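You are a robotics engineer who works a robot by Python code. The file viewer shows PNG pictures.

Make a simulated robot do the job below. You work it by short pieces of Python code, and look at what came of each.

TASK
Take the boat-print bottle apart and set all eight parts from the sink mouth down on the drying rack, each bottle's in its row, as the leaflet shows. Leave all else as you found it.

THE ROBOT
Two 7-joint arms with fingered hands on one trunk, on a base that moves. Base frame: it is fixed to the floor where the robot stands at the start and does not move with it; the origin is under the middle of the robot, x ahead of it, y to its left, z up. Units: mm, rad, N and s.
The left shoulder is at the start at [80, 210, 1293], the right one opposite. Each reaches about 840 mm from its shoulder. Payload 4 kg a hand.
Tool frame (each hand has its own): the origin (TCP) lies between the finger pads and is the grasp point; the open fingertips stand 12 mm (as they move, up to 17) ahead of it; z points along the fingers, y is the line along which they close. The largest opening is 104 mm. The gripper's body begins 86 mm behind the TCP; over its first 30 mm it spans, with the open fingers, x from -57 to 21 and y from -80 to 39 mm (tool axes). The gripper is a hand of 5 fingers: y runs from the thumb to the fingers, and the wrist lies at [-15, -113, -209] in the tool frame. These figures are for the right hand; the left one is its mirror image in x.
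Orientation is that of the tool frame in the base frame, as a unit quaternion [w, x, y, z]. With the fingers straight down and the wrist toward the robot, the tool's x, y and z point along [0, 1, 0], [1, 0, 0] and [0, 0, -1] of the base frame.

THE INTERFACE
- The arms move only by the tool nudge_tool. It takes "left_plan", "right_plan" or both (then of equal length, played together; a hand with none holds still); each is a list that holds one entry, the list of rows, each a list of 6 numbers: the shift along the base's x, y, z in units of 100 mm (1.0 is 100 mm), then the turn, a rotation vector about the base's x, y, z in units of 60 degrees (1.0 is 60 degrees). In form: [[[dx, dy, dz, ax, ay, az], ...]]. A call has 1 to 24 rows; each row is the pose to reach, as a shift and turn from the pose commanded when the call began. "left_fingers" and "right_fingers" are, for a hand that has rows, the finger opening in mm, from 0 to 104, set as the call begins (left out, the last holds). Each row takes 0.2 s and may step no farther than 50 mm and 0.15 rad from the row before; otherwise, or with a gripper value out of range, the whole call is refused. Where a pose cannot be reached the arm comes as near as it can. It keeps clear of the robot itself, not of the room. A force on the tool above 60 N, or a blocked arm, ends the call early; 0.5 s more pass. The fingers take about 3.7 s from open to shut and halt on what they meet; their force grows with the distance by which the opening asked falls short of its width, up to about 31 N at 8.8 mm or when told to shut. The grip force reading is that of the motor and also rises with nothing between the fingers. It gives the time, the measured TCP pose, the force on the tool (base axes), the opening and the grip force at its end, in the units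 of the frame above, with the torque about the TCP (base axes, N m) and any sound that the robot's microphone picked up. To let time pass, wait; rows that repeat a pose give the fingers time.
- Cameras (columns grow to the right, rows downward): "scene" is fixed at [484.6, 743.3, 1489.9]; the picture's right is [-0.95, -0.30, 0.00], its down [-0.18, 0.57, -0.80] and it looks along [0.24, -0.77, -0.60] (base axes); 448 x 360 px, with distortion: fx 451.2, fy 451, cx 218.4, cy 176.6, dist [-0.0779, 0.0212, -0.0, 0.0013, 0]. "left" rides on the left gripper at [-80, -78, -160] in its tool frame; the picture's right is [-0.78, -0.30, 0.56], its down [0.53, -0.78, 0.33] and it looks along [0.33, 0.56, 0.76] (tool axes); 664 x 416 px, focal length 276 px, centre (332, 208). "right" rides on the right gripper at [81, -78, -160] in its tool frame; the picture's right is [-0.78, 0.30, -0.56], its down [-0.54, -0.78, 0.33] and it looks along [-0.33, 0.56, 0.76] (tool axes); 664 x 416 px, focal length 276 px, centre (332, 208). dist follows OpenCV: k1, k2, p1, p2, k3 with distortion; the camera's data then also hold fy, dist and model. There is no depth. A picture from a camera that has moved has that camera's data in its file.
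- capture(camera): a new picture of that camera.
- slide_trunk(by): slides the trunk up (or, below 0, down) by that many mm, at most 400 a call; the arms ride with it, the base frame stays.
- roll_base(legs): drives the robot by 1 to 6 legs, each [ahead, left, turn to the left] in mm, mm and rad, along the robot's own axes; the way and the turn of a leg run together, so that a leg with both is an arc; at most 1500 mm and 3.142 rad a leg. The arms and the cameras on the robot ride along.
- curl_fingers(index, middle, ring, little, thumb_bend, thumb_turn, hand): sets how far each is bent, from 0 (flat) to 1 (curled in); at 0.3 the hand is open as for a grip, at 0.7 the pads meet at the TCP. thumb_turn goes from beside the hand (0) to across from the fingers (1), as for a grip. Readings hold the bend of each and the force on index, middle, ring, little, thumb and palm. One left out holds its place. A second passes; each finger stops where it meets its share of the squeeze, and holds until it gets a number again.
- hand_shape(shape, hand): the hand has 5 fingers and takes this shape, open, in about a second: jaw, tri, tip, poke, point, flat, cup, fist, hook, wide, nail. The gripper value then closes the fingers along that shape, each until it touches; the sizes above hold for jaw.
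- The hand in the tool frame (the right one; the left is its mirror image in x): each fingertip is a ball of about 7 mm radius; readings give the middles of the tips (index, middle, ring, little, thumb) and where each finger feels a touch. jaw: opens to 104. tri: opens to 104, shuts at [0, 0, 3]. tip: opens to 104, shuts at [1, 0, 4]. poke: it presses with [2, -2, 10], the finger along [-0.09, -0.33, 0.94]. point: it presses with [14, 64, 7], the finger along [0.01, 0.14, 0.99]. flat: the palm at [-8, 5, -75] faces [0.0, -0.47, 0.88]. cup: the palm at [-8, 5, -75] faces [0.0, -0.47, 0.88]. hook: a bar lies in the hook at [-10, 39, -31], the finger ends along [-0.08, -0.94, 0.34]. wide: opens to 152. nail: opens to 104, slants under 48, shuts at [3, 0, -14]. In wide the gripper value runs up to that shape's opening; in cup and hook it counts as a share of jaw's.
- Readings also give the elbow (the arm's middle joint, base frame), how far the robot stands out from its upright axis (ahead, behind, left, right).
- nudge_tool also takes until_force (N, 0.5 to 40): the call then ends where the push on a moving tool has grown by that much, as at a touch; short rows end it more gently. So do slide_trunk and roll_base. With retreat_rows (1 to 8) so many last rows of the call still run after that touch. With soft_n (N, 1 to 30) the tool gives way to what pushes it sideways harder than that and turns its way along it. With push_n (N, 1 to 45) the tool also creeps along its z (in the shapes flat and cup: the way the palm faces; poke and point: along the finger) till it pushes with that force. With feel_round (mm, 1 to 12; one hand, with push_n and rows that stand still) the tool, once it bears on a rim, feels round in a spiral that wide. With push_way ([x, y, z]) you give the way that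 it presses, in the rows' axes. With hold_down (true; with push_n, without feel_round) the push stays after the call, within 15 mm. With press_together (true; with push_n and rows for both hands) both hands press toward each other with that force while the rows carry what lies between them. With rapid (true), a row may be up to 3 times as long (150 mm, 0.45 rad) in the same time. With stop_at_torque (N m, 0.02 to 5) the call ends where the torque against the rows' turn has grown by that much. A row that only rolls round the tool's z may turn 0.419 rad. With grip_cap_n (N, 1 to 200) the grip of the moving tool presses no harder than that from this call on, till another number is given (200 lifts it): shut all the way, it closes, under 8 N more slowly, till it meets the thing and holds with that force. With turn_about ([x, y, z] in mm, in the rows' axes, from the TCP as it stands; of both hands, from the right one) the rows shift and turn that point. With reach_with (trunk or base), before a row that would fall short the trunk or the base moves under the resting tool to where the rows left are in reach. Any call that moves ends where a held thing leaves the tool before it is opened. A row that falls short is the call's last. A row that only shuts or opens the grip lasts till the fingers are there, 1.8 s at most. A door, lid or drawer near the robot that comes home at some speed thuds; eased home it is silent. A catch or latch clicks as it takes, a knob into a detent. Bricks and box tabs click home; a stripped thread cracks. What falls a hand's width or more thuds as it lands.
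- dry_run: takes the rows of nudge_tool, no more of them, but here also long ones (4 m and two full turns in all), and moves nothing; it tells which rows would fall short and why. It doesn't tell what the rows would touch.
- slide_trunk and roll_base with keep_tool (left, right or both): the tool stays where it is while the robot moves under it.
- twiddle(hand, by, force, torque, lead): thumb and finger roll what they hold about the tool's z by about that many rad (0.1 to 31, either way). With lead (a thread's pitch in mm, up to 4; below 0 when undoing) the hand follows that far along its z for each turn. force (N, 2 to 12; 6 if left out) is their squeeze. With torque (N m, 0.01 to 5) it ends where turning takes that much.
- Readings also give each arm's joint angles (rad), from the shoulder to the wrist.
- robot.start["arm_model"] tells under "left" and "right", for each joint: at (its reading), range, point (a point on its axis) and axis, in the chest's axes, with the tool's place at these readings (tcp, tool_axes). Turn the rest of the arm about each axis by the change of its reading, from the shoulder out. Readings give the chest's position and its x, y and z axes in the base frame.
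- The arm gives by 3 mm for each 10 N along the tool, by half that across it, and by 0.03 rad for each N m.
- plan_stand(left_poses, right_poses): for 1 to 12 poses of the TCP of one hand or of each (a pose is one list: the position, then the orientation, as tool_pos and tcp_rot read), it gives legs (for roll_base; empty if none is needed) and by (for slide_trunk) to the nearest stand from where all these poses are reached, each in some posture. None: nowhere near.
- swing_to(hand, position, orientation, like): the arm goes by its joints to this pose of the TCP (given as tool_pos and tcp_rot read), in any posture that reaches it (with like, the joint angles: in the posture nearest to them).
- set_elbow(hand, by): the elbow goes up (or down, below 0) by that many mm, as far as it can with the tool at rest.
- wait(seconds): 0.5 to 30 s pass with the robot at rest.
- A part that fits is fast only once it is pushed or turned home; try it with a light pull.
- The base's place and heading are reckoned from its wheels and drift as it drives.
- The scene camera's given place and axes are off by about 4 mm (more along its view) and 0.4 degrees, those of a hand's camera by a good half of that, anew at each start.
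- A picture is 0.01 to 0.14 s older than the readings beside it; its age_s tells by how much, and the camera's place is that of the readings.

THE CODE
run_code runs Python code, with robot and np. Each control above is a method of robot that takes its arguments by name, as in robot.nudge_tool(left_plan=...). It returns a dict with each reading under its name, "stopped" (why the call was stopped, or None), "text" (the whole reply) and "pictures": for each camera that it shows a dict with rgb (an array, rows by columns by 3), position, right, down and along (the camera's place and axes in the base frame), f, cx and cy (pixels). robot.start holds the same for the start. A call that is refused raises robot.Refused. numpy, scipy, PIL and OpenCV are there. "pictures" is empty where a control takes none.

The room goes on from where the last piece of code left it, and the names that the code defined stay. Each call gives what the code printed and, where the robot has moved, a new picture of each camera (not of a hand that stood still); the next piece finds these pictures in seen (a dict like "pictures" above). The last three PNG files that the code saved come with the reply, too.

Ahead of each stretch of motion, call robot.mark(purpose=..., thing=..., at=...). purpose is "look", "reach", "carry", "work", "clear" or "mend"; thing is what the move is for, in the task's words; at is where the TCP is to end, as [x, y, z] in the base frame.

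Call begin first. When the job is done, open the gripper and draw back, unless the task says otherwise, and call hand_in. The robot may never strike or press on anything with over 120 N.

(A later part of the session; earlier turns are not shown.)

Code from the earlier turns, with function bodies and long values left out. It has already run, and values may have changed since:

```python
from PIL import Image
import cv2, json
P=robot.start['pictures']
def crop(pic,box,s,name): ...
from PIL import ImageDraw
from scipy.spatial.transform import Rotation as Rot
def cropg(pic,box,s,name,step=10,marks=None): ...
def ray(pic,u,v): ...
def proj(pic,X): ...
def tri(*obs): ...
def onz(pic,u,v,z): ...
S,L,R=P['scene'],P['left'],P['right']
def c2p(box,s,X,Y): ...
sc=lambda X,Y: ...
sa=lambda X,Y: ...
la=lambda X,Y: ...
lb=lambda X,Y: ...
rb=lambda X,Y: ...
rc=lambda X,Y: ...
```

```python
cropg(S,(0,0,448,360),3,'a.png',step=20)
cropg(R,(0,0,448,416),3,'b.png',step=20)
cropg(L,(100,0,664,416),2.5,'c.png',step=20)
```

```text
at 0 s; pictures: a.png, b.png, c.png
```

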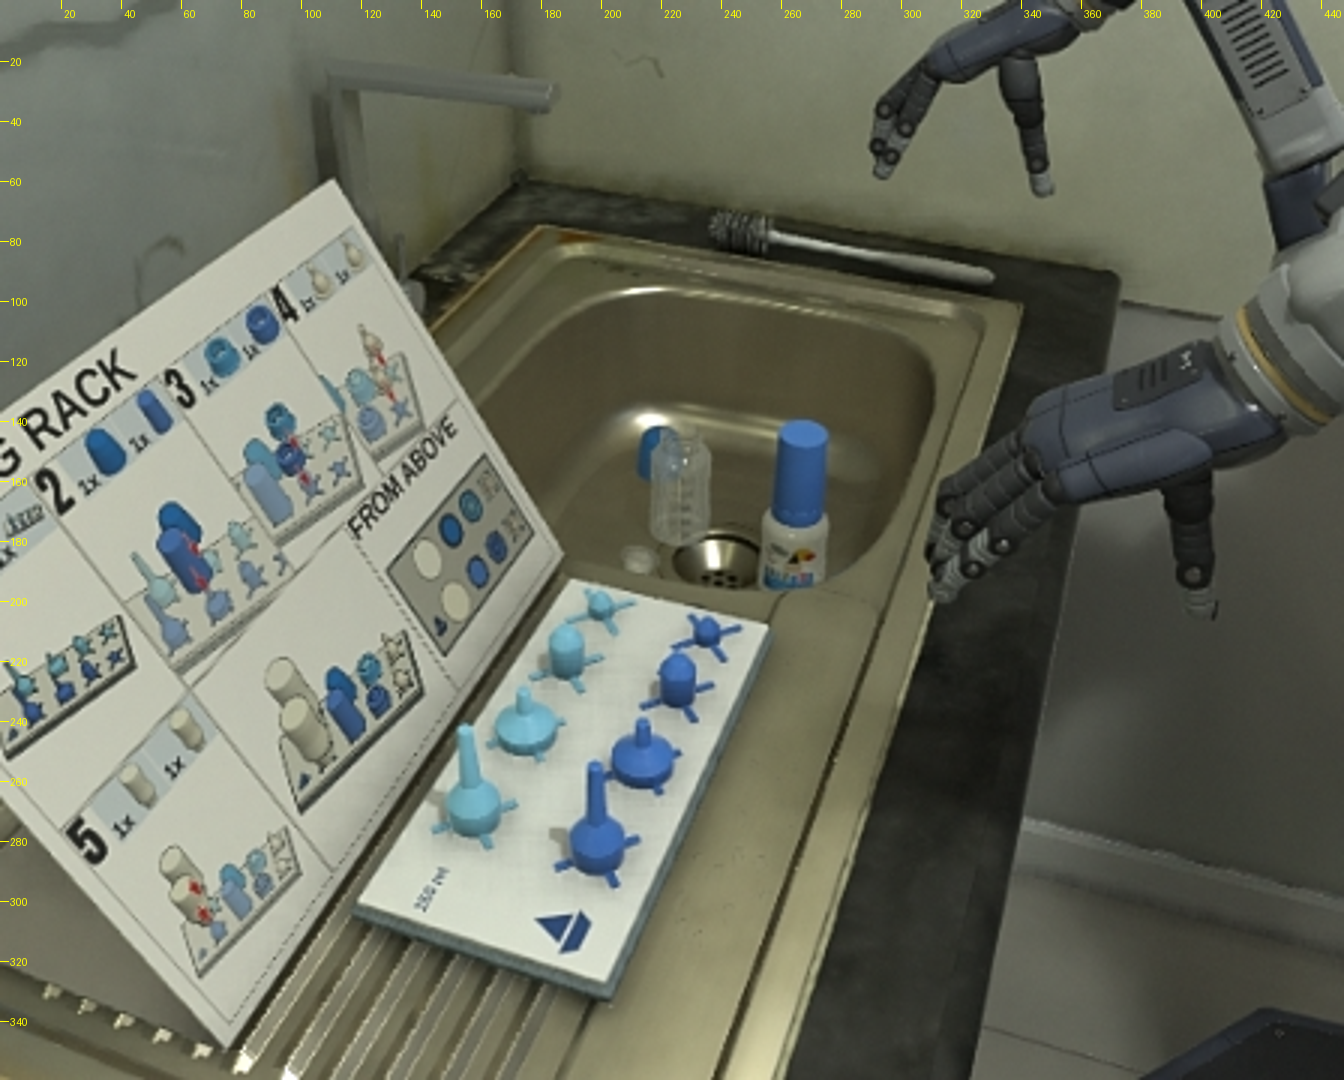

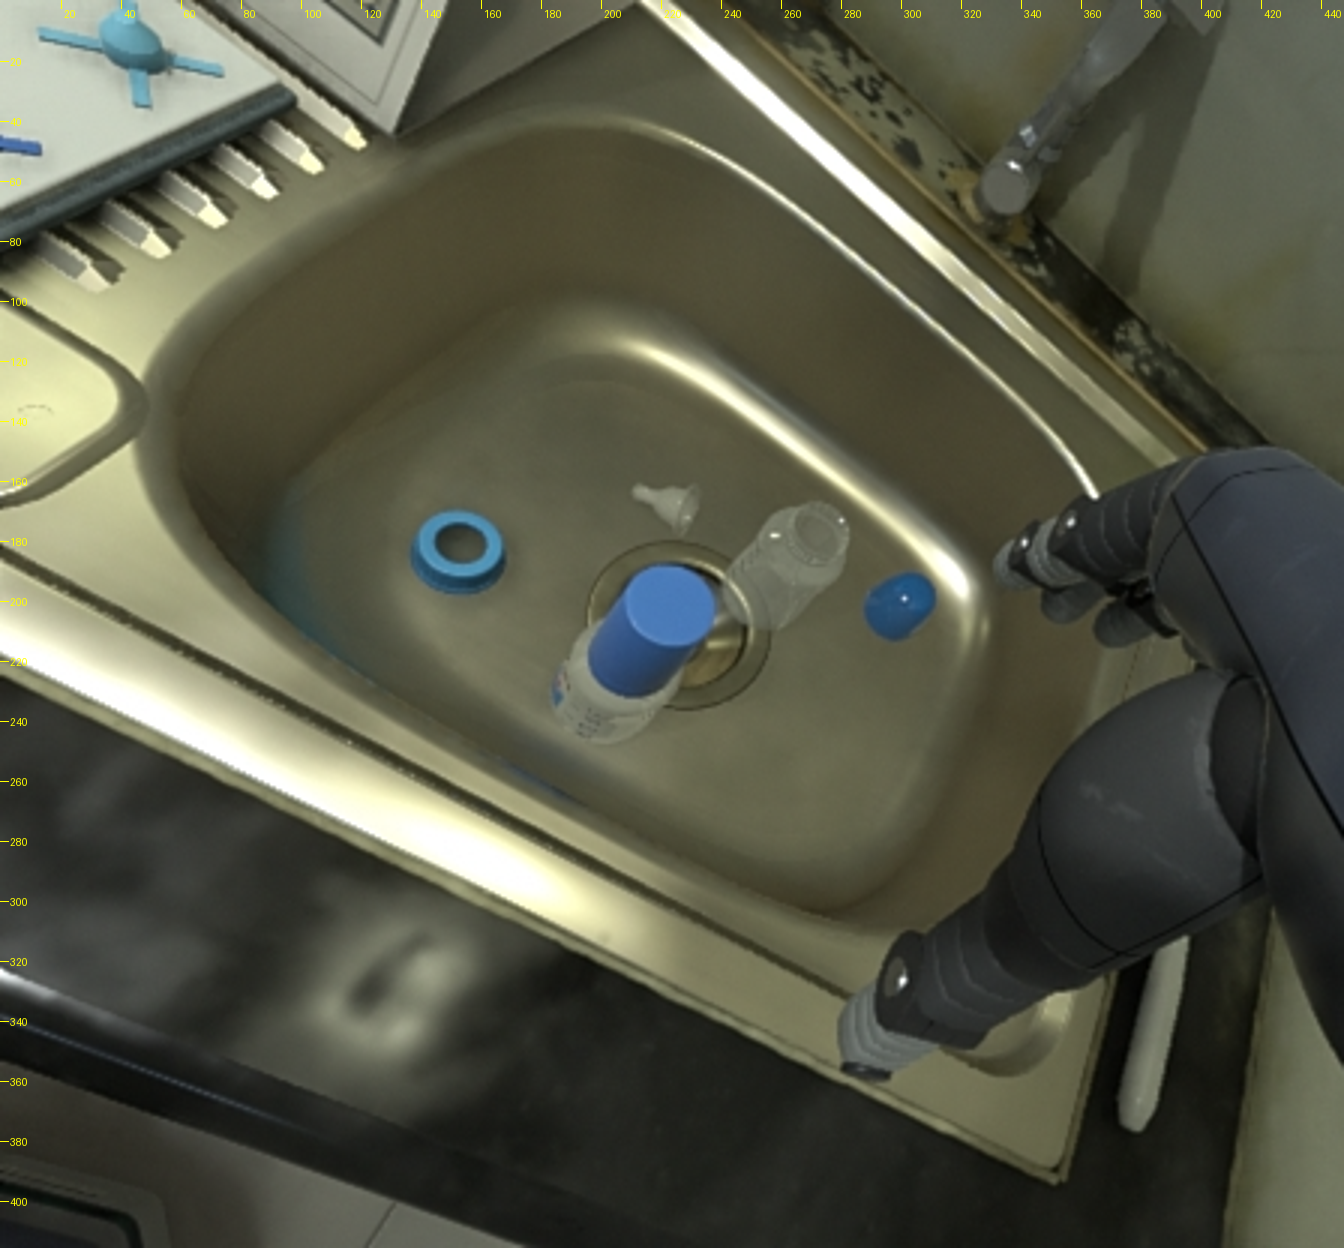

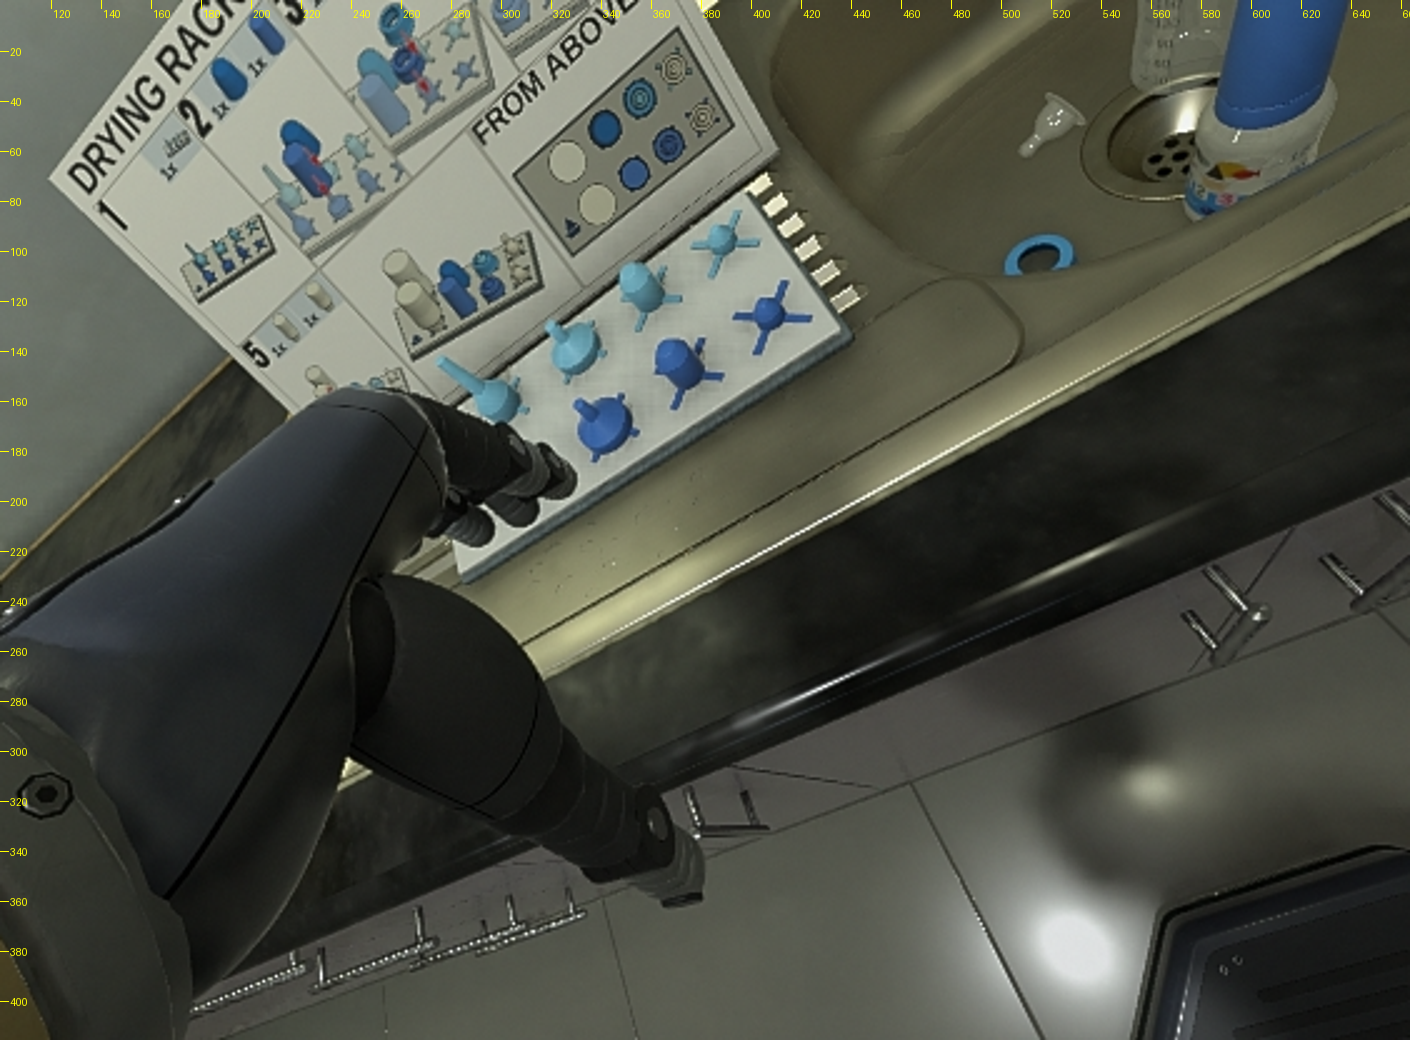

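```python
s3=lambda X,Y:(S,)+c2p((0,0),3,X,Y)
r3=lambda X,Y:(R,)+c2p((0,0),3,X,Y)
l3=lambda X,Y:(L,)+c2p((100,0),2.5,X,Y)
print('sink near right corner',tri(s3(1022,305),r3(1062,1180)))
print('leaflet br',tri(s3(563,553),r3(395,135),l3(779,150)))
print('leaflet from-above corners',tri(s3(485,455),l3(682,28)),tri(s3(387,562),l3(513,174)),tri(s3(443,655),l3(573,255)))
print('leaflet 2',tri(s3(55,492),l3(197,120)),'5',tri(s3(87,842),l3(256,355)))
print('leaflet bl',onz(*s3(228,1047),895))
for p in [(1118,275),(1030,800),(972,1075)]: print('counter edge',onz(*s3(*p),900))
for p in [(525,180),(1110,270)]: print('wall',onz(*s3(*p),900))
print('rim R')
for p in [(160,400),(165,480),(200,560),(300,660),(500,780),(700,880),(830,925),(1090,490),(1030,400),(900,290),(750,180),(620,118),(500,120),(380,175),(250,265),(190,330)]: print(onz(*r3(*p),893))
print('rim S')
for p in [(935,410),(915,350),(850,315),(750,297),(650,288),(570,315),(490,385),(900,520),(840,580),(700,585),(600,568)]: print(onz(*s3(*p),893))
print('tap base',tri(s3(412,292),r3(1005,190)))
print('base corner',onz(*l3(1165,910),250),onz(*l3(1165,910),200),onz(*l3(1380,848),250),tri(l3(1165,912),s3(1270,1010)))
for y in (-100,-160,-190,-250,-300):
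  for p in [(340,72),(552,97)]:
    o,d=ray(*s3(*p));print(y,o+d*(y-o[1])/d[1])
```

```text
sink near right corner (array([ 495.4, -457.6,  899.6]), [1.1, 1.1])
leaflet br (array([771.8,  37.6, 902.3]), [2.9, 2.1, 2.5])
leaflet from-above corners (array([823.8,  46.8, 981.8]), [1.0, 1.0]) (array([827.8, 183.6, 988.4]), [3.1, 3.1]) (array([796.9, 186.2, 926.4]), [1.2, 1.2])
leaflet 2 (array([ 914.5,  331.5, 1122.6]), [1.6, 1.6]) 5 (array([ 854.5,  436.1, 1009.6]), [1.0, 1.0])
leaflet bl [797.3 451.  895. ]
counter edge [ 410.5 -553.2  900. ]
counter edge [436.2 172.8 900. ]
counter edge [446.6 359.2 900. ]
wall [1059.6 -600.2  900. ]
wall [ 418.6 -562.3  900. ]
rim R
[612.3  14.3 893. ]
[587.5  -6.5 893. ]
[568.4 -32.3 893. ]
[553.2 -76.7 893. ]
[ 546.1 -155.3  893. ]
[ 545.  -242.4  893. ]
[ 551.7 -304.1  893. ]
[ 883.2 -357.1  893. ]
[ 916.6 -290.5  893. ]
[ 919.4 -179.3  893. ]
[910.2 -73.3 893. ]
[881.9  -6.3 893. ]
[825.9  25.5 893. ]
[754.1  34.6 893. ]
[679.5  33.7 893. ]
[642.  27. 893.]
rim S
[ 550.3 -253.1  893. ]
[ 581.9 -351.3  893. ]
[ 650.6 -400.2  893. ]
[ 749.6 -407.7  893. ]
[ 847.3 -397.2  893. ]
[ 902.3 -321.3  893. ]
[ 923.6 -179.5  893. ]
[553.5 -88.  893. ]
[582.6  -4.1 893. ]
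[675.2  30.6 893. ]
[748.4  33.3 893. ]
tap base (array([ 997.1, -199.1,  955.3]), [6.5, 6.5])
base corner [267.2 102.  250. ] [262.5 101.2 200. ] [261.5 -80.9 250. ] (array([277.7, 117.7, 699.5]), [32.0, 32.0])
-100 [ 983.129 -100.    1184.925]
-100 [ 822.209 -100.    1181.85 ]
-160 [1018.598 -160.    1163.226]
-160 [ 846.229 -160.    1159.933]
-190 [1036.333 -190.    1152.377]
-190 [ 858.24  -190.    1148.974]
-250 [1071.803 -250.    1130.678]
-250 [ 882.26  -250.    1127.057]
-300 [1101.361 -300.    1112.596]
-300 [ 902.277 -300.    1108.792]
at 0 s; pictures: none, as the robot has not moved
```

```python
from scipy.optimize import least_squares
AM=robot.start['arm_model']
def rodr(a,t):
    a=np.array(a,float);a/=np.linalg.norm(a);K=np.array([[0,-a[2],a[1]],[a[2],0,-a[0]],[-a[1],a[0],0]])
    return np.eye(3)+np.sin(t)*K+(1-np.cos(t))*K@K
def fk(h,q):
    m=AM[h];Rr=np.eye(3);t=np.zeros(3);pts=[]
    for i in range(7):
        p=np.array(m['point'][i]);pts.append(Rr@p+t)
        Ri=rodr(m['axis'][i],q[i]-m['at'][i]);t=Rr@(p-Ri@p)+t;Rr=Rr@Ri
    return Rr@np.array(m['tcp'])+t,Rr@np.array(m['tool_axes']).T,np.array(pts)
def ik(h,p,Rm,chest,q0=None,yaw=0,reg=0.3):
    m=AM[h];lo,hi=np.array(m['range']).T
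    Rc=rodr([0,0,1],yaw);p=Rc.T@(np.array(p,float)-chest);Rm=Rc.T@Rm
    q0=np.clip(np.array(m['at'] if q0 is None else q0),lo+0.021,hi-0.021)
    def f(q):
        a,b,_=fk(h,q);return np.r_[a-p,200*Rot.from_matrix(b@Rm.T).as_rotvec(),reg*(q-q0)]
    r=least_squares(f,q0,bounds=(lo+0.02,hi-0.02),max_nfev=60)
    pts=fk(h,r.x)[2]@Rc.T+chest
    return r.x,np.linalg.norm(r.fun[:6]),pts
DOWN=np.array([[0,1,0],[1,0,0],[0,0,-1.]]).T
def Rz(d): return rodr([0,0,1],np.radians(d))
def Ry(d): return rodr([0,1,0],np.radians(d))
def Rx(d): return rodr([1,0,0],np.radians(d))
def down(yaw=0,tilt=0): return Rz(yaw)@Ry(-tilt)@DOWN   # tilt>0: fingers point ahead
def quat(Rm): x,y,z,w=Rot.from_matrix(Rm).as_quat();return [float(w),float(x),float(y),float(z)]
def q2R(q): return Rot.from_quat([q[1],q[2],q[3],q[0]]).as_matrix()
for ch in ([120,0,1293],[120,100,1293],[120,100,1200],[120,150,1250]):
    print(ch)
    for nm,p,yw in [('dome',(807,-307,770),0),('ring',(671,-65,762),40),('teat',(770,-135,760),15),('clear',(762,-219,840),0),('pegcapL',(730,217,935),30),('pegcapL up',(730,217,1000),30),('pegcapD up',(655,221,1050),30),('pegteat',(650,100,925),20),('work',(560,150,1150),45)]:
        q,e,pts=ik('right',p,down(yw),np.array(ch,float));print('  ',nm,round(e,1),q.round(2),pts[3].round())
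```

```text
[120, 0, 1293]
   dome 0.0 [ 0.22  0.98 -0.01  0.07  0.33 -0.44 -0.47] [ 430. -263. 1111.]
   ring 0.0 [ 0.01  0.42 -0.28  0.95  0.51 -0.82 -0.67] [ 303. -216. 1012.]
   teat 0.0 [-0.01  0.71 -0.18  0.52  0.29 -0.59 -0.27] [ 377. -211. 1053.]
   clear 0.0 [ 0.15  0.6  -0.19  0.96  0.1  -0.91  0.  ] [ 348. -237. 1035.]
   pegcapL 0.0 [-0.64  1.17 -0.26  0.29  0.09 -0.82  0.26] [ 416.  -53. 1159.]
   pegcapL up 0.0 [-0.62  1.2  -0.27  0.46  0.11 -1.02  0.25] [ 422.  -57. 1167.]
   pegcapD up 0.0 [-0.62  1.06 -0.35  0.94  0.09 -1.35  0.38] [ 406.  -69. 1130.]
   pegteat 0.0 [-0.37  0.63 -0.42  1.25 -0.02 -1.24  0.45] [ 351. -159. 1040.]
   work 0.0 [-0.46  1.01 -0.4   1.54  0.34 -1.81  0.22] [ 420. -108. 1119.]
[120, 100, 1293]
   dome 21.6 [ 0.39  1.    0.03  0.05  0.48 -0.44 -0.78] [ 420. -202. 1114.]
   ring 0.0 [ 0.2   0.41 -0.16  0.97  0.6  -0.95 -0.98] [ 296. -133. 1010.]
   teat 0.0 [ 0.17  0.73 -0.09  0.48  0.45 -0.64 -0.64] [ 379. -143. 1056.]
   clear 0.0 [ 0.32  0.66 -0.11  0.86  0.25 -0.9  -0.3 ] [ 356. -165. 1044.]
   pegcapL 0.0 [-0.4   0.89 -0.3   0.83  0.17 -1.05  0.12] [ 402.  -29. 1089.]
   pegcapL up 0.0 [-0.39  0.96 -0.3   0.93  0.18 -1.22  0.12] [ 416.  -26. 1106.]
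   pegcapD up 0.0 [-0.4   0.87 -0.36  1.31  0.15 -1.5   0.25] [ 400.  -32. 1086.]
   pegteat 0.0 [-0.14  0.46 -0.39  1.48  0.06 -1.27  0.2 ] [ 315. -101. 1017.]
   work 0.0 [-0.27  0.9  -0.31  1.79  0.42 -1.96  0.07] [ 414.  -56. 1092.]
[120, 100, 1200]
   dome 0.0 [ 0.41  1.   -0.03  0.35  0.36 -0.78 -0.57] [ 419. -207. 1023.]
   ring 0.0 [ 0.23  0.42 -0.19  1.27  0.53 -1.21 -0.8 ] [ 298. -137.  918.]
   teat 0.0 [ 0.21  0.68 -0.14  0.88  0.35 -0.96 -0.45] [ 365. -149.  955.]
   clear 0.0 [ 0.33  0.71 -0.11  1.09  0.22 -1.17 -0.24] [ 368. -170.  961.]
   pegcapL 0.0 [-0.39  1.   -0.29  0.95  0.19 -1.28  0.12] [ 423.  -23. 1023.]
   pegcapL up 0.0 [-0.4   1.12 -0.28  0.97  0.2  -1.42  0.12] [ 440.  -14. 1052.]
   pegcapD up 0.0 [-0.43  1.08 -0.32  1.29  0.19 -1.69  0.24] [ 432.  -10. 1042.]
   pegteat 0.0 [-0.16  0.63 -0.36  1.59  0.11 -1.55  0.21] [358. -91. 947.]
   work 0.0 [-0.08  1.3  -0.55  1.66  0.82 -1.99  0.34] [ 481.  -98. 1103.]
[120, 150, 1250]
   dome 19.8 [ 0.48  1.08  0.04  0.05  0.47 -0.55 -0.83] [ 424. -176. 1091.]
   ring 0.0 [ 0.3   0.43 -0.12  1.08  0.59 -1.13 -1.03] [298. -93. 969.]
   teat 0.0 [ 0.28  0.73 -0.07  0.63  0.45 -0.81 -0.69] [ 375. -112. 1013.]
   clear 0.0 [ 0.4   0.73 -0.08  0.89  0.29 -1.02 -0.41] [ 367. -134. 1014.]
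   pegcapL 0.0 [-0.29  0.85 -0.3   1.05  0.21 -1.22  0.03] [ 403.   -6. 1038.]
   pegcapL up 0.0 [-0.29  0.95 -0.29  1.1   0.23 -1.38  0.04] [ 422.    1. 1061.]
   pegcapD up 0.0 [-0.3   0.9  -0.33  1.44  0.21 -1.65  0.17] [ 411.    1. 1049.]
   pegteat 0.0 [-0.03  0.48 -0.35  1.62  0.13 -1.42  0.07] [318. -62. 975.]
   work 0.0 [ 0.05  1.09 -0.53  1.83  0.79 -1.99  0.23] [ 454.  -82. 1096.]
at 0 s; pictures: none, as the robot has not moved
```

```python
print(onz(*l3(910,783),0), onz(*l3(1400,598),0))
ST={}
def upd(r):
    global ST
    ST.update({k:v for k,v in r.items() if k!='pictures'});return r
upd(robot.start)
def show(r=None,hands=('left','right')):
    r=ST if r is None else r
    print('stopped',r.get('stopped'),'t',r.get('clock'),'chest',r.get('chest position'))
    for h in hands:
        if h+'_tool_pos' in r:
            print(h,r[h+'_tool_pos'],r[h+'_tcp_rot'],'F',r[h+'_ft_force'],'T',r[h+'_ft_torque'],'gap',r[h+'_finger_gap'],'grip',r[h+'_grip_force'])
            print('   ff',r.get(h+'_finger forces'),'tips',r.get(h+'_fingertips'));print('   q',r.get(h+'_joint angles'),'elbow',r.get(h+'_elbow'))
robot.mark(purpose='reach',thing='cap of the 250 ml bottle',at=[807,-307,765])
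r=upd(robot.roll_base(legs=[[115,80,0]]));print(r['text'])
r=upd(robot.hand_shape(shape='tri',hand='right'));print(r['text'])
```

```text
[489.1 297.1  -0. ] [ 460.4 -332.8    0. ]
clock: 1.9
left_tool_pos: [554.6, 277.9, 1084.3]
left_tcp_rot: [-0.001, 0.708, 0.707, -0.001]
left_ft_force: [-0.1, -0.1, -0.1]
left_ft_torque: [0.0, -0.04, 0.02]
left_finger_gap: 103.9
left_grip_force: 0.0
left_shape: jaw
left_bend: [0.3, 0.3, 0.3, 0.3, 0.3, 0.97]
left_finger forces: [0.0, 0.0, 0.1, 0.0, 0.1, 0.0]
left_fingertips: [[-6.5, 58.2, 2.9], [11.6, 59.3, 3.5], [27.7, 60.6, -0.1], [43.1, 57.1, -18.7], [0.6, -59.0, 1.8]]
left_joint angles: [0.208, 0.503, -0.22, 2.175, 0.103, -2.016, 0.096]
left_elbow: [316.2, 319.4, 1021.4]
right_tool_pos: [665.2, -166.7, 1105.5]
right_tcp_rot: [-0.001, 0.707, 0.707, 0.0]
right_ft_force: [-0.3, -0.8, 0.1]
right_ft_torque: [0.03, 0.0, 0.01]
right_finger_gap: 103.7
right_grip_force: 0.0
right_shape: jaw
right_bend: [0.3, 0.3, 0.3, 0.3, 0.3, 0.97]
right_finger forces: [0.0, 0.0, 0.0, 0.0, 0.0, 0.1]
right_fingertips: [[6.2, 57.8, 2.6], [-11.0, 59.5, 4.7], [-28.5, 58.4, -0.1], [-42.7, 57.3, -18.7], [0.6, -60.1, 1.4]]
right_joint angles: [0.25, 0.775, -0.138, 1.73, 0.176, -1.847, -0.016]
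right_elbow: [384.6, -180.7, 1065.2]
trunk travel left (down, up): [-668.0, 172.0]
robot x, y, heading: [115.4, 76.9, 0.003]
stands out: [627.0, 270.0, 290.0, 313.0]
chest position: [119.3, 80.9, 1291.5]
chest axes: [[1.0, 0.0002, -0.0029], [-0.0002, 1.0, -0.0001], [0.0029, 0.0001, 1.0]]
clock: 2.8
left_tool_pos: [554.2, 277.4, 1084.4]
left_tcp_rot: [-0.001, 0.708, 0.707, -0.001]
left_ft_force: [0.5, -1.0, 0.4]
left_ft_torque: [-0.04, -0.02, 0.01]
left_finger_gap: 103.9
left_grip_force: 0.0
left_shape: jaw
left_bend: [0.3, 0.3, 0.3, 0.3, 0.3, 0.97]
left_finger forces: [0.0, 0.0, 0.1, 0.1, 0.0, 0.0]
left_fingertips: [[-6.5, 58.2, 2.9], [11.6, 59.3, 3.5], [27.7, 60.6, -0.1], [43.1, 57.1, -18.7], [0.6, -59.0, 1.8]]
left_joint angles: [0.208, 0.503, -0.22, 2.175, 0.103, -2.014, 0.096]
left_elbow: [316.2, 319.4, 1021.4]
right_tool_pos: [664.9, -168.1, 1104.2]
right_tcp_rot: [-0.002, 0.707, 0.707, 0.0]
right_ft_force: [0.8, 0.8, -0.6]
right_ft_torque: [0.0, -0.03, 0.0]
right_finger_gap: 102.2
right_grip_force: 0.0
right_shape: tri
right_bend: [0.31, 0.3, 0.93, 0.92, 0.3, 0.97]
right_finger forces: [0.1, 0.0, 0.0, 0.0, 0.0, 0.0]
right_fingertips: [[8.7, 58.3, 2.7], [-8.7, 59.2, 3.7], [-25.3, -7.3, -51.3], [-37.4, -9.1, -55.6], [0.4, -59.8, 2.0]]
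right_joint angles: [0.25, 0.773, -0.138, 1.73, 0.175, -1.847, -0.016]
right_elbow: [384.3, -179.3, 1063.3]
trunk travel left (down, up): [-668.0, 172.0]
robot x, y, heading: [115.3, 76.8, 0.003]
stands out: [627.0, 270.0, 290.0, 313.0]
chest position: [117.7, 79.3, 1292.9]
chest axes: [[1.0, 0.0, -0.0024], [0.0, 1.0, 0.0002], [0.0024, -0.0002, 1.0]]
at 3 s; pictures: scene, right, left
```

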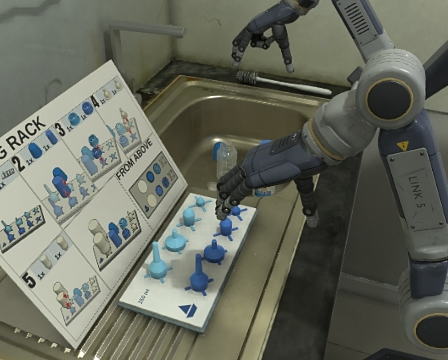

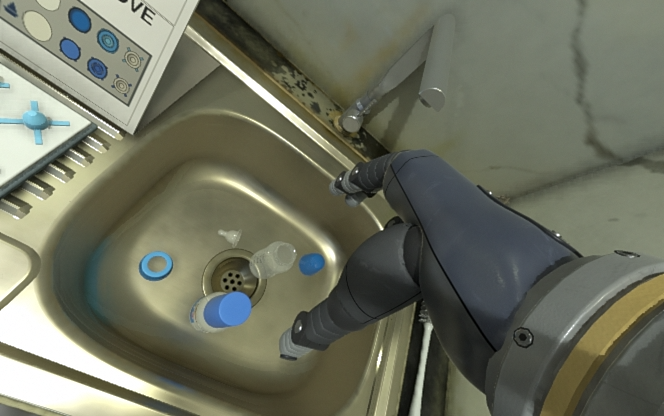

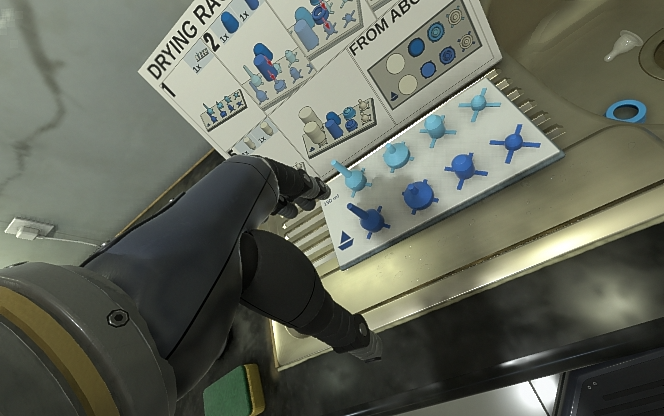

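```python
S1,L1,R1=seen['scene'],seen['left'],seen['right']
cropg(R1,(130,215,340,345),6,'a.png')
cropg(L1,(315,70,575,280),5,'b.png')
cropg(R1,(0,0,200,200),6,'c.png')
print({k:v for k,v in R1.items() if k!='rgb'})
print(tri((R1,432,96),s3(550,97)))
```

```text
{'position': array([ 587.1,  -87.1, 1263. ]), 'right': array([ 0.296, -0.777,  0.555]), 'down': array([-0.777, -0.534, -0.333]), 'along': array([ 0.555, -0.333, -0.762]), 'f': 275.9, 'cx': 332.0, 'cy': 208.0, 'age_s': 0.018}
(array([ 863.4, -199.7, 1144. ]), [1.3, 1.3])
at 3 s; pictures: a.png, b.png, c.png
```

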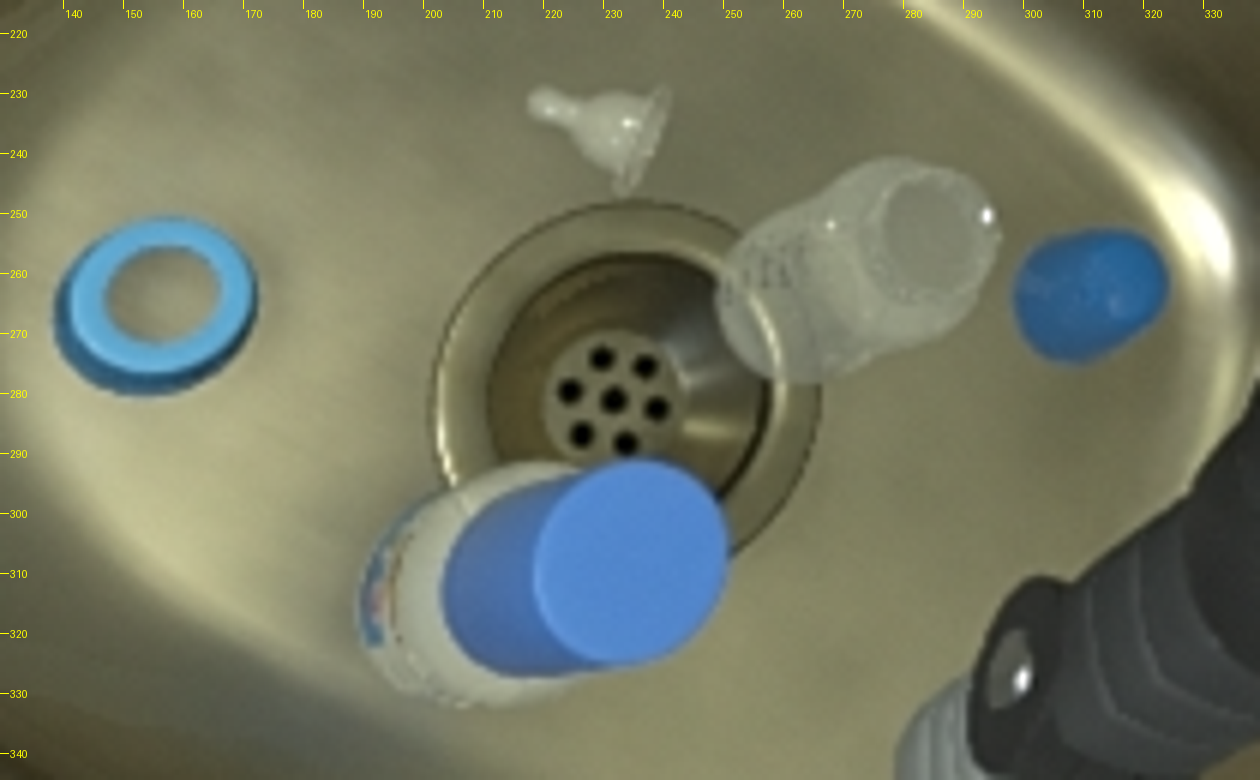

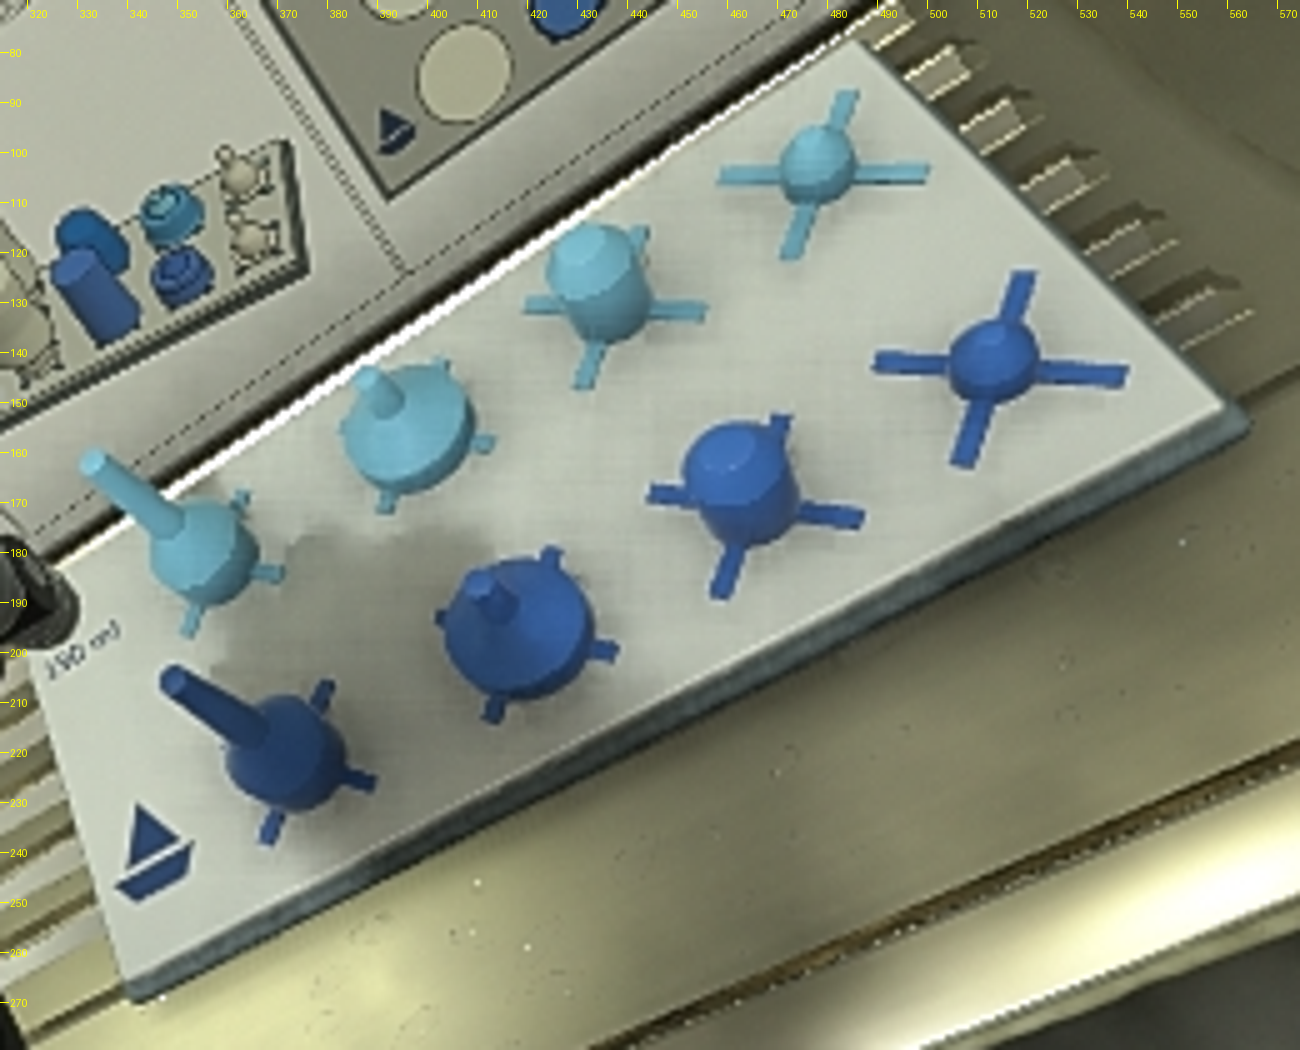

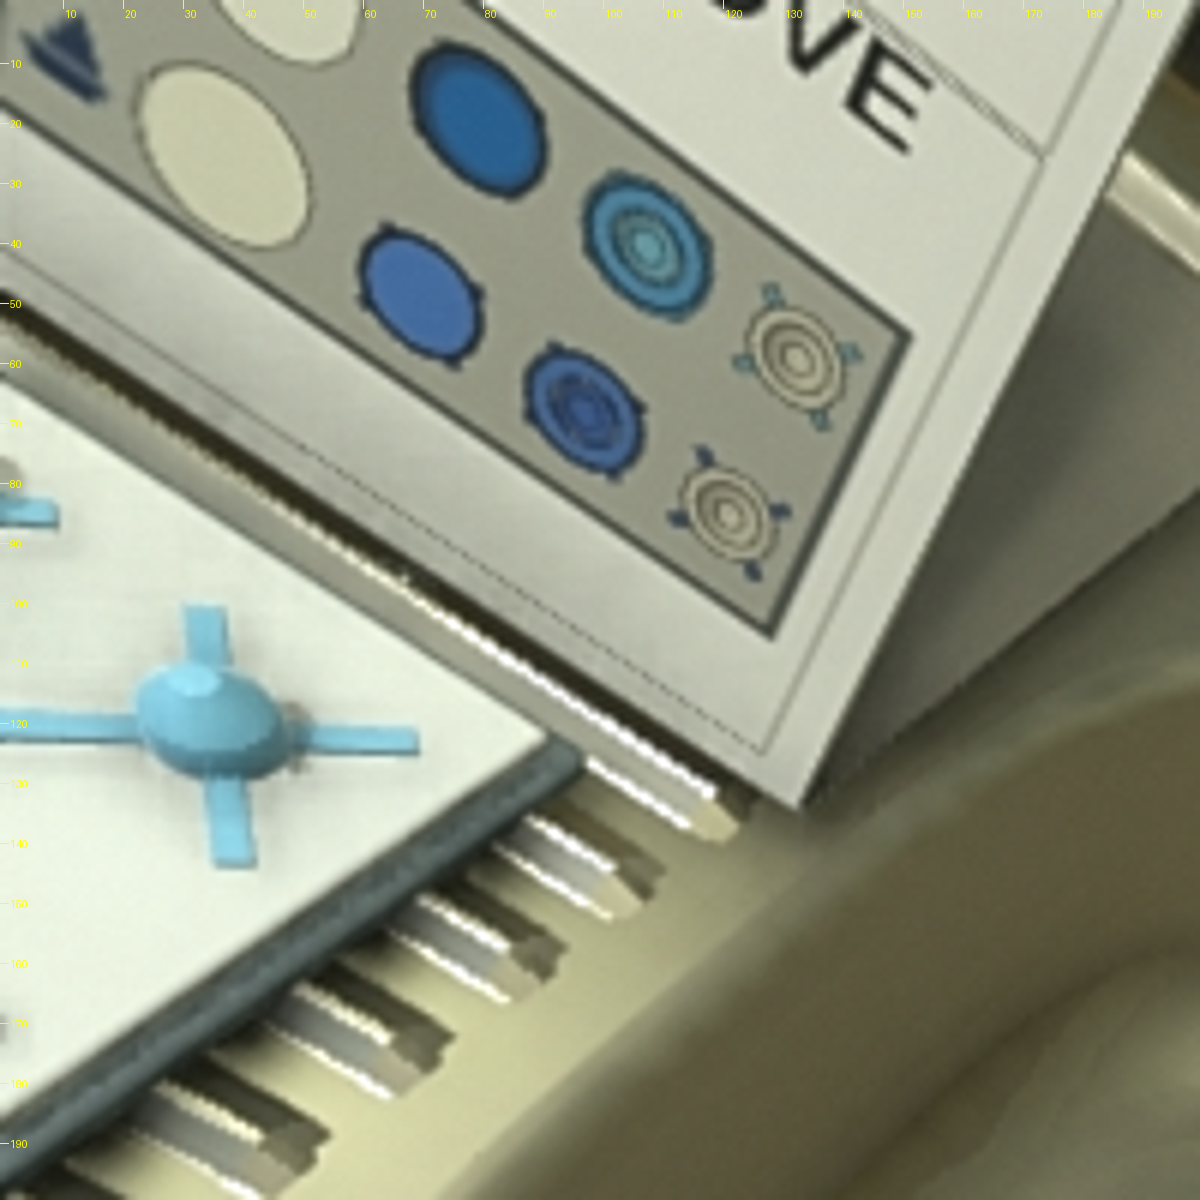

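```python
VIEWS={'S':(S,'scene',0),'L':(L,'left',0),'R':(R,'right',0),'L1':(L1,'left',1),'R1':(R1,'right',1)}
OBS=[]
def vn(pic):
    for k,v in VIEWS.items():
        if v[0] is pic: return k
def add(name,*obs):
    for pic,u,v in obs: OBS.append((name,vn(pic),u,v))
r1a=lambda X,Y:(R1,)+c2p((130,215),6,X,Y)
l1=lambda X,Y:(L1,)+c2p((315,70),5,X,Y)
r1c=lambda X,Y:(R1,)+c2p((0,0),6,X,Y)
add('cFR',sc(563,90),la(930,48),rb(745,215),l1(853,38),r1c(548,736))
add('cNR',sc(1023,200),la(1198,432),l1(1225,405))
add('cNL',sc(645,1032),la(133,1115),l1(128,988))
add('Lbot',sc(316,436),la(80,518),l1(93,462))
add('Dbot',sc(618,524),l1(173,680))
add('Lcap',sc(451,349),la(388,419),l1(368,379))
add('Dcap',sc(730,423),la(466,639),l1(481,585))
add('Lring',sc(551,203),l1(585,242))
add('Dring',sc(812,271),l1(728,453))
add('Lteat',sc(632,126),l1(814,147),r1c(197,680))
add('Dteat',sc(881,187),l1(996,343))
add('Lteat_nr',sc(710,148),la(972,187),rb(380,280),l1(928,171),r1c(236,866))
add('Lteat_fr',sc(598,117),la(910,100),rb(596,186),l1(850,91),r1c(418,740))
add('Lteat_fl',sc(551,188),la(780,197),l1(719,175),r1c(203,606))
add('Dteat_nr',sc(958,205),la(1118,400),l1(1127,374))
add('Dteat_fr',sc(840,177),la(1045,296),rb(110,393),l1(1025,271))
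add('Lring_nr',sc(638,272),la(754,345),l1(706,310),r1c(58,512))
add('bcap',sa(779,246),rc(690,362),r1a(631,562))
add('ringtop',rc(200,217),lb(250,722),r1a(163,294))
add('teattip',rc(617,98),lb(213,420),r1a(545,103))
add('mouth',rc(1042,187),sa(368,250),r1a(932,230))
add('drainc',sa(495,744),lb(645,437),r1a(614,400))
add('drain2',lb(575,445),r1a(570,391))
add('leafbr',s3(563,553),r3(395,135),l3(779,150),r1c(798,808))
add('planFR',s3(485,455),l3(682,28),r1c(908,335))
add('planNL',s3(443,655),la(450,224),l1(389,197))
add('planNR',rb(1015,118),r1c(770,635),l3(733,126))
CAL={'scene':np.zeros(6),'left':np.zeros(6),'right':np.zeros(6)};DR=np.zeros(3)
def cal(pic,cam,c=None,dr=None):
    c=CAL[cam] if c is None else c
    M=np.stack([pic['right'],pic['down'],pic['along']],1);p=pic['position']+M@c[:3];M=M@Rot.from_rotvec(c[3:]).as_matrix()
    if dr is not None:
        Rd=rodr([0,0,1],dr[2]);p=Rd@p+np.r_[dr[:2],0];M=Rd@M
    o=dict(pic);o.update(position=p,right=M[:,0],down=M[:,1],along=M[:,2]);return o
FIX={}
def bundle(verbose=True):
    global PT,DR
    names=sorted(set(o[0] for o in OBS));X0=[tri(*[(VIEWS[o[1]][0],o[2],o[3]) for o in OBS if o[0]==n])[0] if n not in FIX else FIX[n][0] for n in names]
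    def f(x):
        C={'scene':x[:6],'left':x[6:12],'right':x[12:18]};dr=x[18:21];X=x[21:].reshape(-1,3)
        V={k:cal(v[0],v[1],C[v[1]],dr if v[2]==0 else None) for k,v in VIEWS.items()}
        res=[(proj(V[o[1]],X[names.index(o[0])])[0]-o[2:])/0.35 for o in OBS]
        fx=[(X[names.index(n)]-v[0])/v[1] for n,v in FIX.items()]
        return np.concatenate(res+fx+[x[:6]/np.array([3,3,5,.005,.005,.005]),x[6:12]/np.array([1.6,1.6,3,.004,.004,.003]),x[12:18]/np.array([1.6,1.6,3,.004,.004,.003]),dr/np.array([2,2,.003])])
    r=least_squares(f,np.r_[np.zeros(21),np.ravel(X0)],loss='soft_l1',f_scale=2,x_scale='jac');x=r.x
    CAL.update(scene=x[:6],left=x[6:12],right=x[12:18]);DR=x[18:21];PT=dict(zip(names,x[21:].reshape(-1,3)))
    e=np.linalg.norm(r.fun[:2*len(OBS)].reshape(-1,2),axis=1)*0.35
    print(CAL,DR,'rms',np.sqrt((e**2).mean()),[(o[:2],round(a,1)) for o,a in zip(OBS,e) if a>0.9])
    if verbose:
        for n in names: print(n,PT[n].round(1))
bundle()
```

```text
{'scene': array([-0.085,  1.572, -0.757,  0.   ,  0.004, -0.005]), 'left': array([-0.773, -1.503, -0.399, -0.005,  0.001, -0.001]), 'right': array([-0.563,  1.281, -0.478, -0.002,  0.005, -0.   ])} [ 0.938 -1.515  0.   ] rms 2.6995495472918383 [(('cNL', 'L'), np.float64(1.4)), (('Lteat', 'L1'), np.float64(1.1)), (('Lteat_nr', 'S'), np.float64(0.9)), (('Lring_nr', 'S'), np.float64(9.5)), (('Lring_nr', 'L'), np.float64(5.4)), (('Lring_nr', 'L1'), np.float64(6.8)), (('Lring_nr', 'R1'), np.float64(20.9)), (('drain2', 'L'), np.float64(0.9)), (('drain2', 'R1'), np.float64(2.5)), (('planFR', 'L'), np.float64(1.3))]
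Dbot [655.8 291.1 980.2]
Dcap [652.4 220.8 945.8]
Dring [648.7 159.8 942.7]
Dteat [646.2 101.2 924.3]
Dteat_fr [663.7  83.3 912. ]
Dteat_nr [629.6  84.  910.4]
Lbot [729.4 287.  980.2]
Lcap [726.2 217.4 945.6]
Lring [722.7 155.  943.1]
Lring_nr [727.3 131.6 895.3]
Lteat [720.8  98.1 925. ]
Lteat_fl [739.4 114.7 911.5]
Lteat_fr [737.5  79.8 911.7]
Lteat_nr [702.5  81.2 911.4]
bcap [ 642.5 -174.3  899.6]
cFR [752.2  69.3 908.9]
cNL [625.1 365.8 908.5]
cNR [612.5  75.8 909.5]
drain2 [ 707.4 -170.9  734.4]
drainc [ 711.3 -190.2  715.9]
leafbr [770.8  35.6 901.1]
mouth [ 759.3 -221.9  846.3]
planFR [818.4  49.7 985.1]
planNL [793.4 186.1 927.4]
planNR [785.8  51.6 927.4]
ringtop [674.4 -67.3 763.4]
teattip [ 772.9 -122.1  747.1]
at 3 s; pictures: none, as the robot has not moved
```

```python
OBS=[o for o in OBS if not (o[0]=='drain2' or o[:2]==('Lring_nr','R1'))]
bundle()
def V(k):
    v=VIEWS[k];return cal(v[0],v[1],None,DR if v[2]==0 else None)
def circ(c,r,ax=(0,0,1),n=40):
    ax=np.array(ax,float);ax/=np.linalg.norm(ax);u=np.cross(ax,[0.3,0.9,0.1]);u/=np.linalg.norm(u);w=np.cross(ax,u)
    t=np.linspace(0,2*np.pi,n,endpoint=False);return np.array(c)+r*(np.outer(np.cos(t),u)+np.outer(np.sin(t),w))
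def solid(c,prof,ax=(0,0,1),n=40):
    ax=np.array(ax,float);ax/=np.linalg.norm(ax)
    return np.vstack([circ(np.array(c)+ax*h,r,ax,n) for h,r in prof])
def overlay(pics,pts,name,size=560,pad=12):
    ims=[]
    for pic in pics:
        uv=proj(pic,pts);c=(uv.min(0)+uv.max(0))/2;hw=int((uv.max(0)-uv.min(0)).max()/2+pad)
        box=(int(c[0])-hw,int(c[1])-hw,int(c[0])+hw,int(c[1])+hw)
        cropg(pic,box,size/(2*hw),'_t.bmp',marks=uv,step=10 if hw<60 else 20);ims.append(np.array(Image.open('_t.bmp').resize((size,size))));print(name,box,size/(2*hw))
    Image.fromarray(np.hstack(ims)).save(name)
overlay([V('S'),V('R'),V('R1')],solid((805,-309,748),[(0,21),(20,20),(35,16),(44,7)]),'a.png')
overlay([V('S'),V('R'),V('L')],solid((642.5,-174.3,748),[(3,28),(58,28),(75,20.5),(86,20.5),(151.5,20)]),'b.png')
overlay([V('S'),V('R'),V('R1')],solid((759.3,-221.9,748),[(3,26),(72,27),(98,17)]),'c.png')
```

```text
{'scene': array([-0.027,  1.025, -1.283, -0.001,  0.003, -0.005]), 'left': array([-0.313, -1.264, -0.66 , -0.005, -0.001, -0.001]), 'right': array([-0.674,  0.755, -0.45 , -0.003,  0.007,  0.   ])} [ 0.488 -1.936  0.001] rms 0.4518627063656538 [(('cNL', 'L'), np.float64(1.2)), (('Lteat', 'L1'), np.float64(1.4)), (('planFR', 'L'), np.float64(1.2))]
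Dbot [655.9 291.3 980.2]
Dcap [652.6 221.  945.6]
Dring [649.  159.8 942.3]
Dteat [646.5 101.2 923.8]
Dteat_fr [664.5  83.2 911. ]
Dteat_nr [629.9  84.  909.8]
Lbot [729.6 287.3 980.2]
Lcap [726.6 217.7 945.4]
Lring [723.2 155.1 942.7]
Lring_nr [706.1 138.8 910.6]
Lteat [721.8  97.8 924.3]
Lteat_fl [740.5 114.6 910.5]
Lteat_fr [738.6  79.6 910.8]
Lteat_nr [703.4  81.1 910.5]
bcap [ 643.2 -175.   898.8]
cFR [753.3  69.1 908.1]
cNL [625.2 366.1 908.5]
cNR [612.8  75.7 908.9]
drainc [ 712.5 -191.   714.1]
leafbr [772.   35.3 900.1]
mouth [ 760.5 -223.   845. ]
planFR [819.5  49.4 984.6]
planNL [793.9 186.4 927.3]
planNR [787.3  51.5 926.3]
ringtop [675.6 -67.7 761.4]
teattip [ 774.6 -122.9  744.8]
a.png (198, 128, 240, 170) 13.333333333333334
a.png (275, 176, 321, 222) 12.173913043478262
a.png (287, 239, 333, 285) 12.173913043478262
b.png (223, 128, 305, 210) 6.829268292682927
b.png (168, 175, 250, 257) 6.829268292682927
b.png (537, -43, 681, 101) 3.888888888888889
c.png (195, 129, 257, 191) 9.03225806451613
c.png (229, 156, 291, 218) 9.03225806451613
c.png (239, 225, 305, 291) 8.484848484848484
at 3 s; pictures: a.png, b.png, c.png
```

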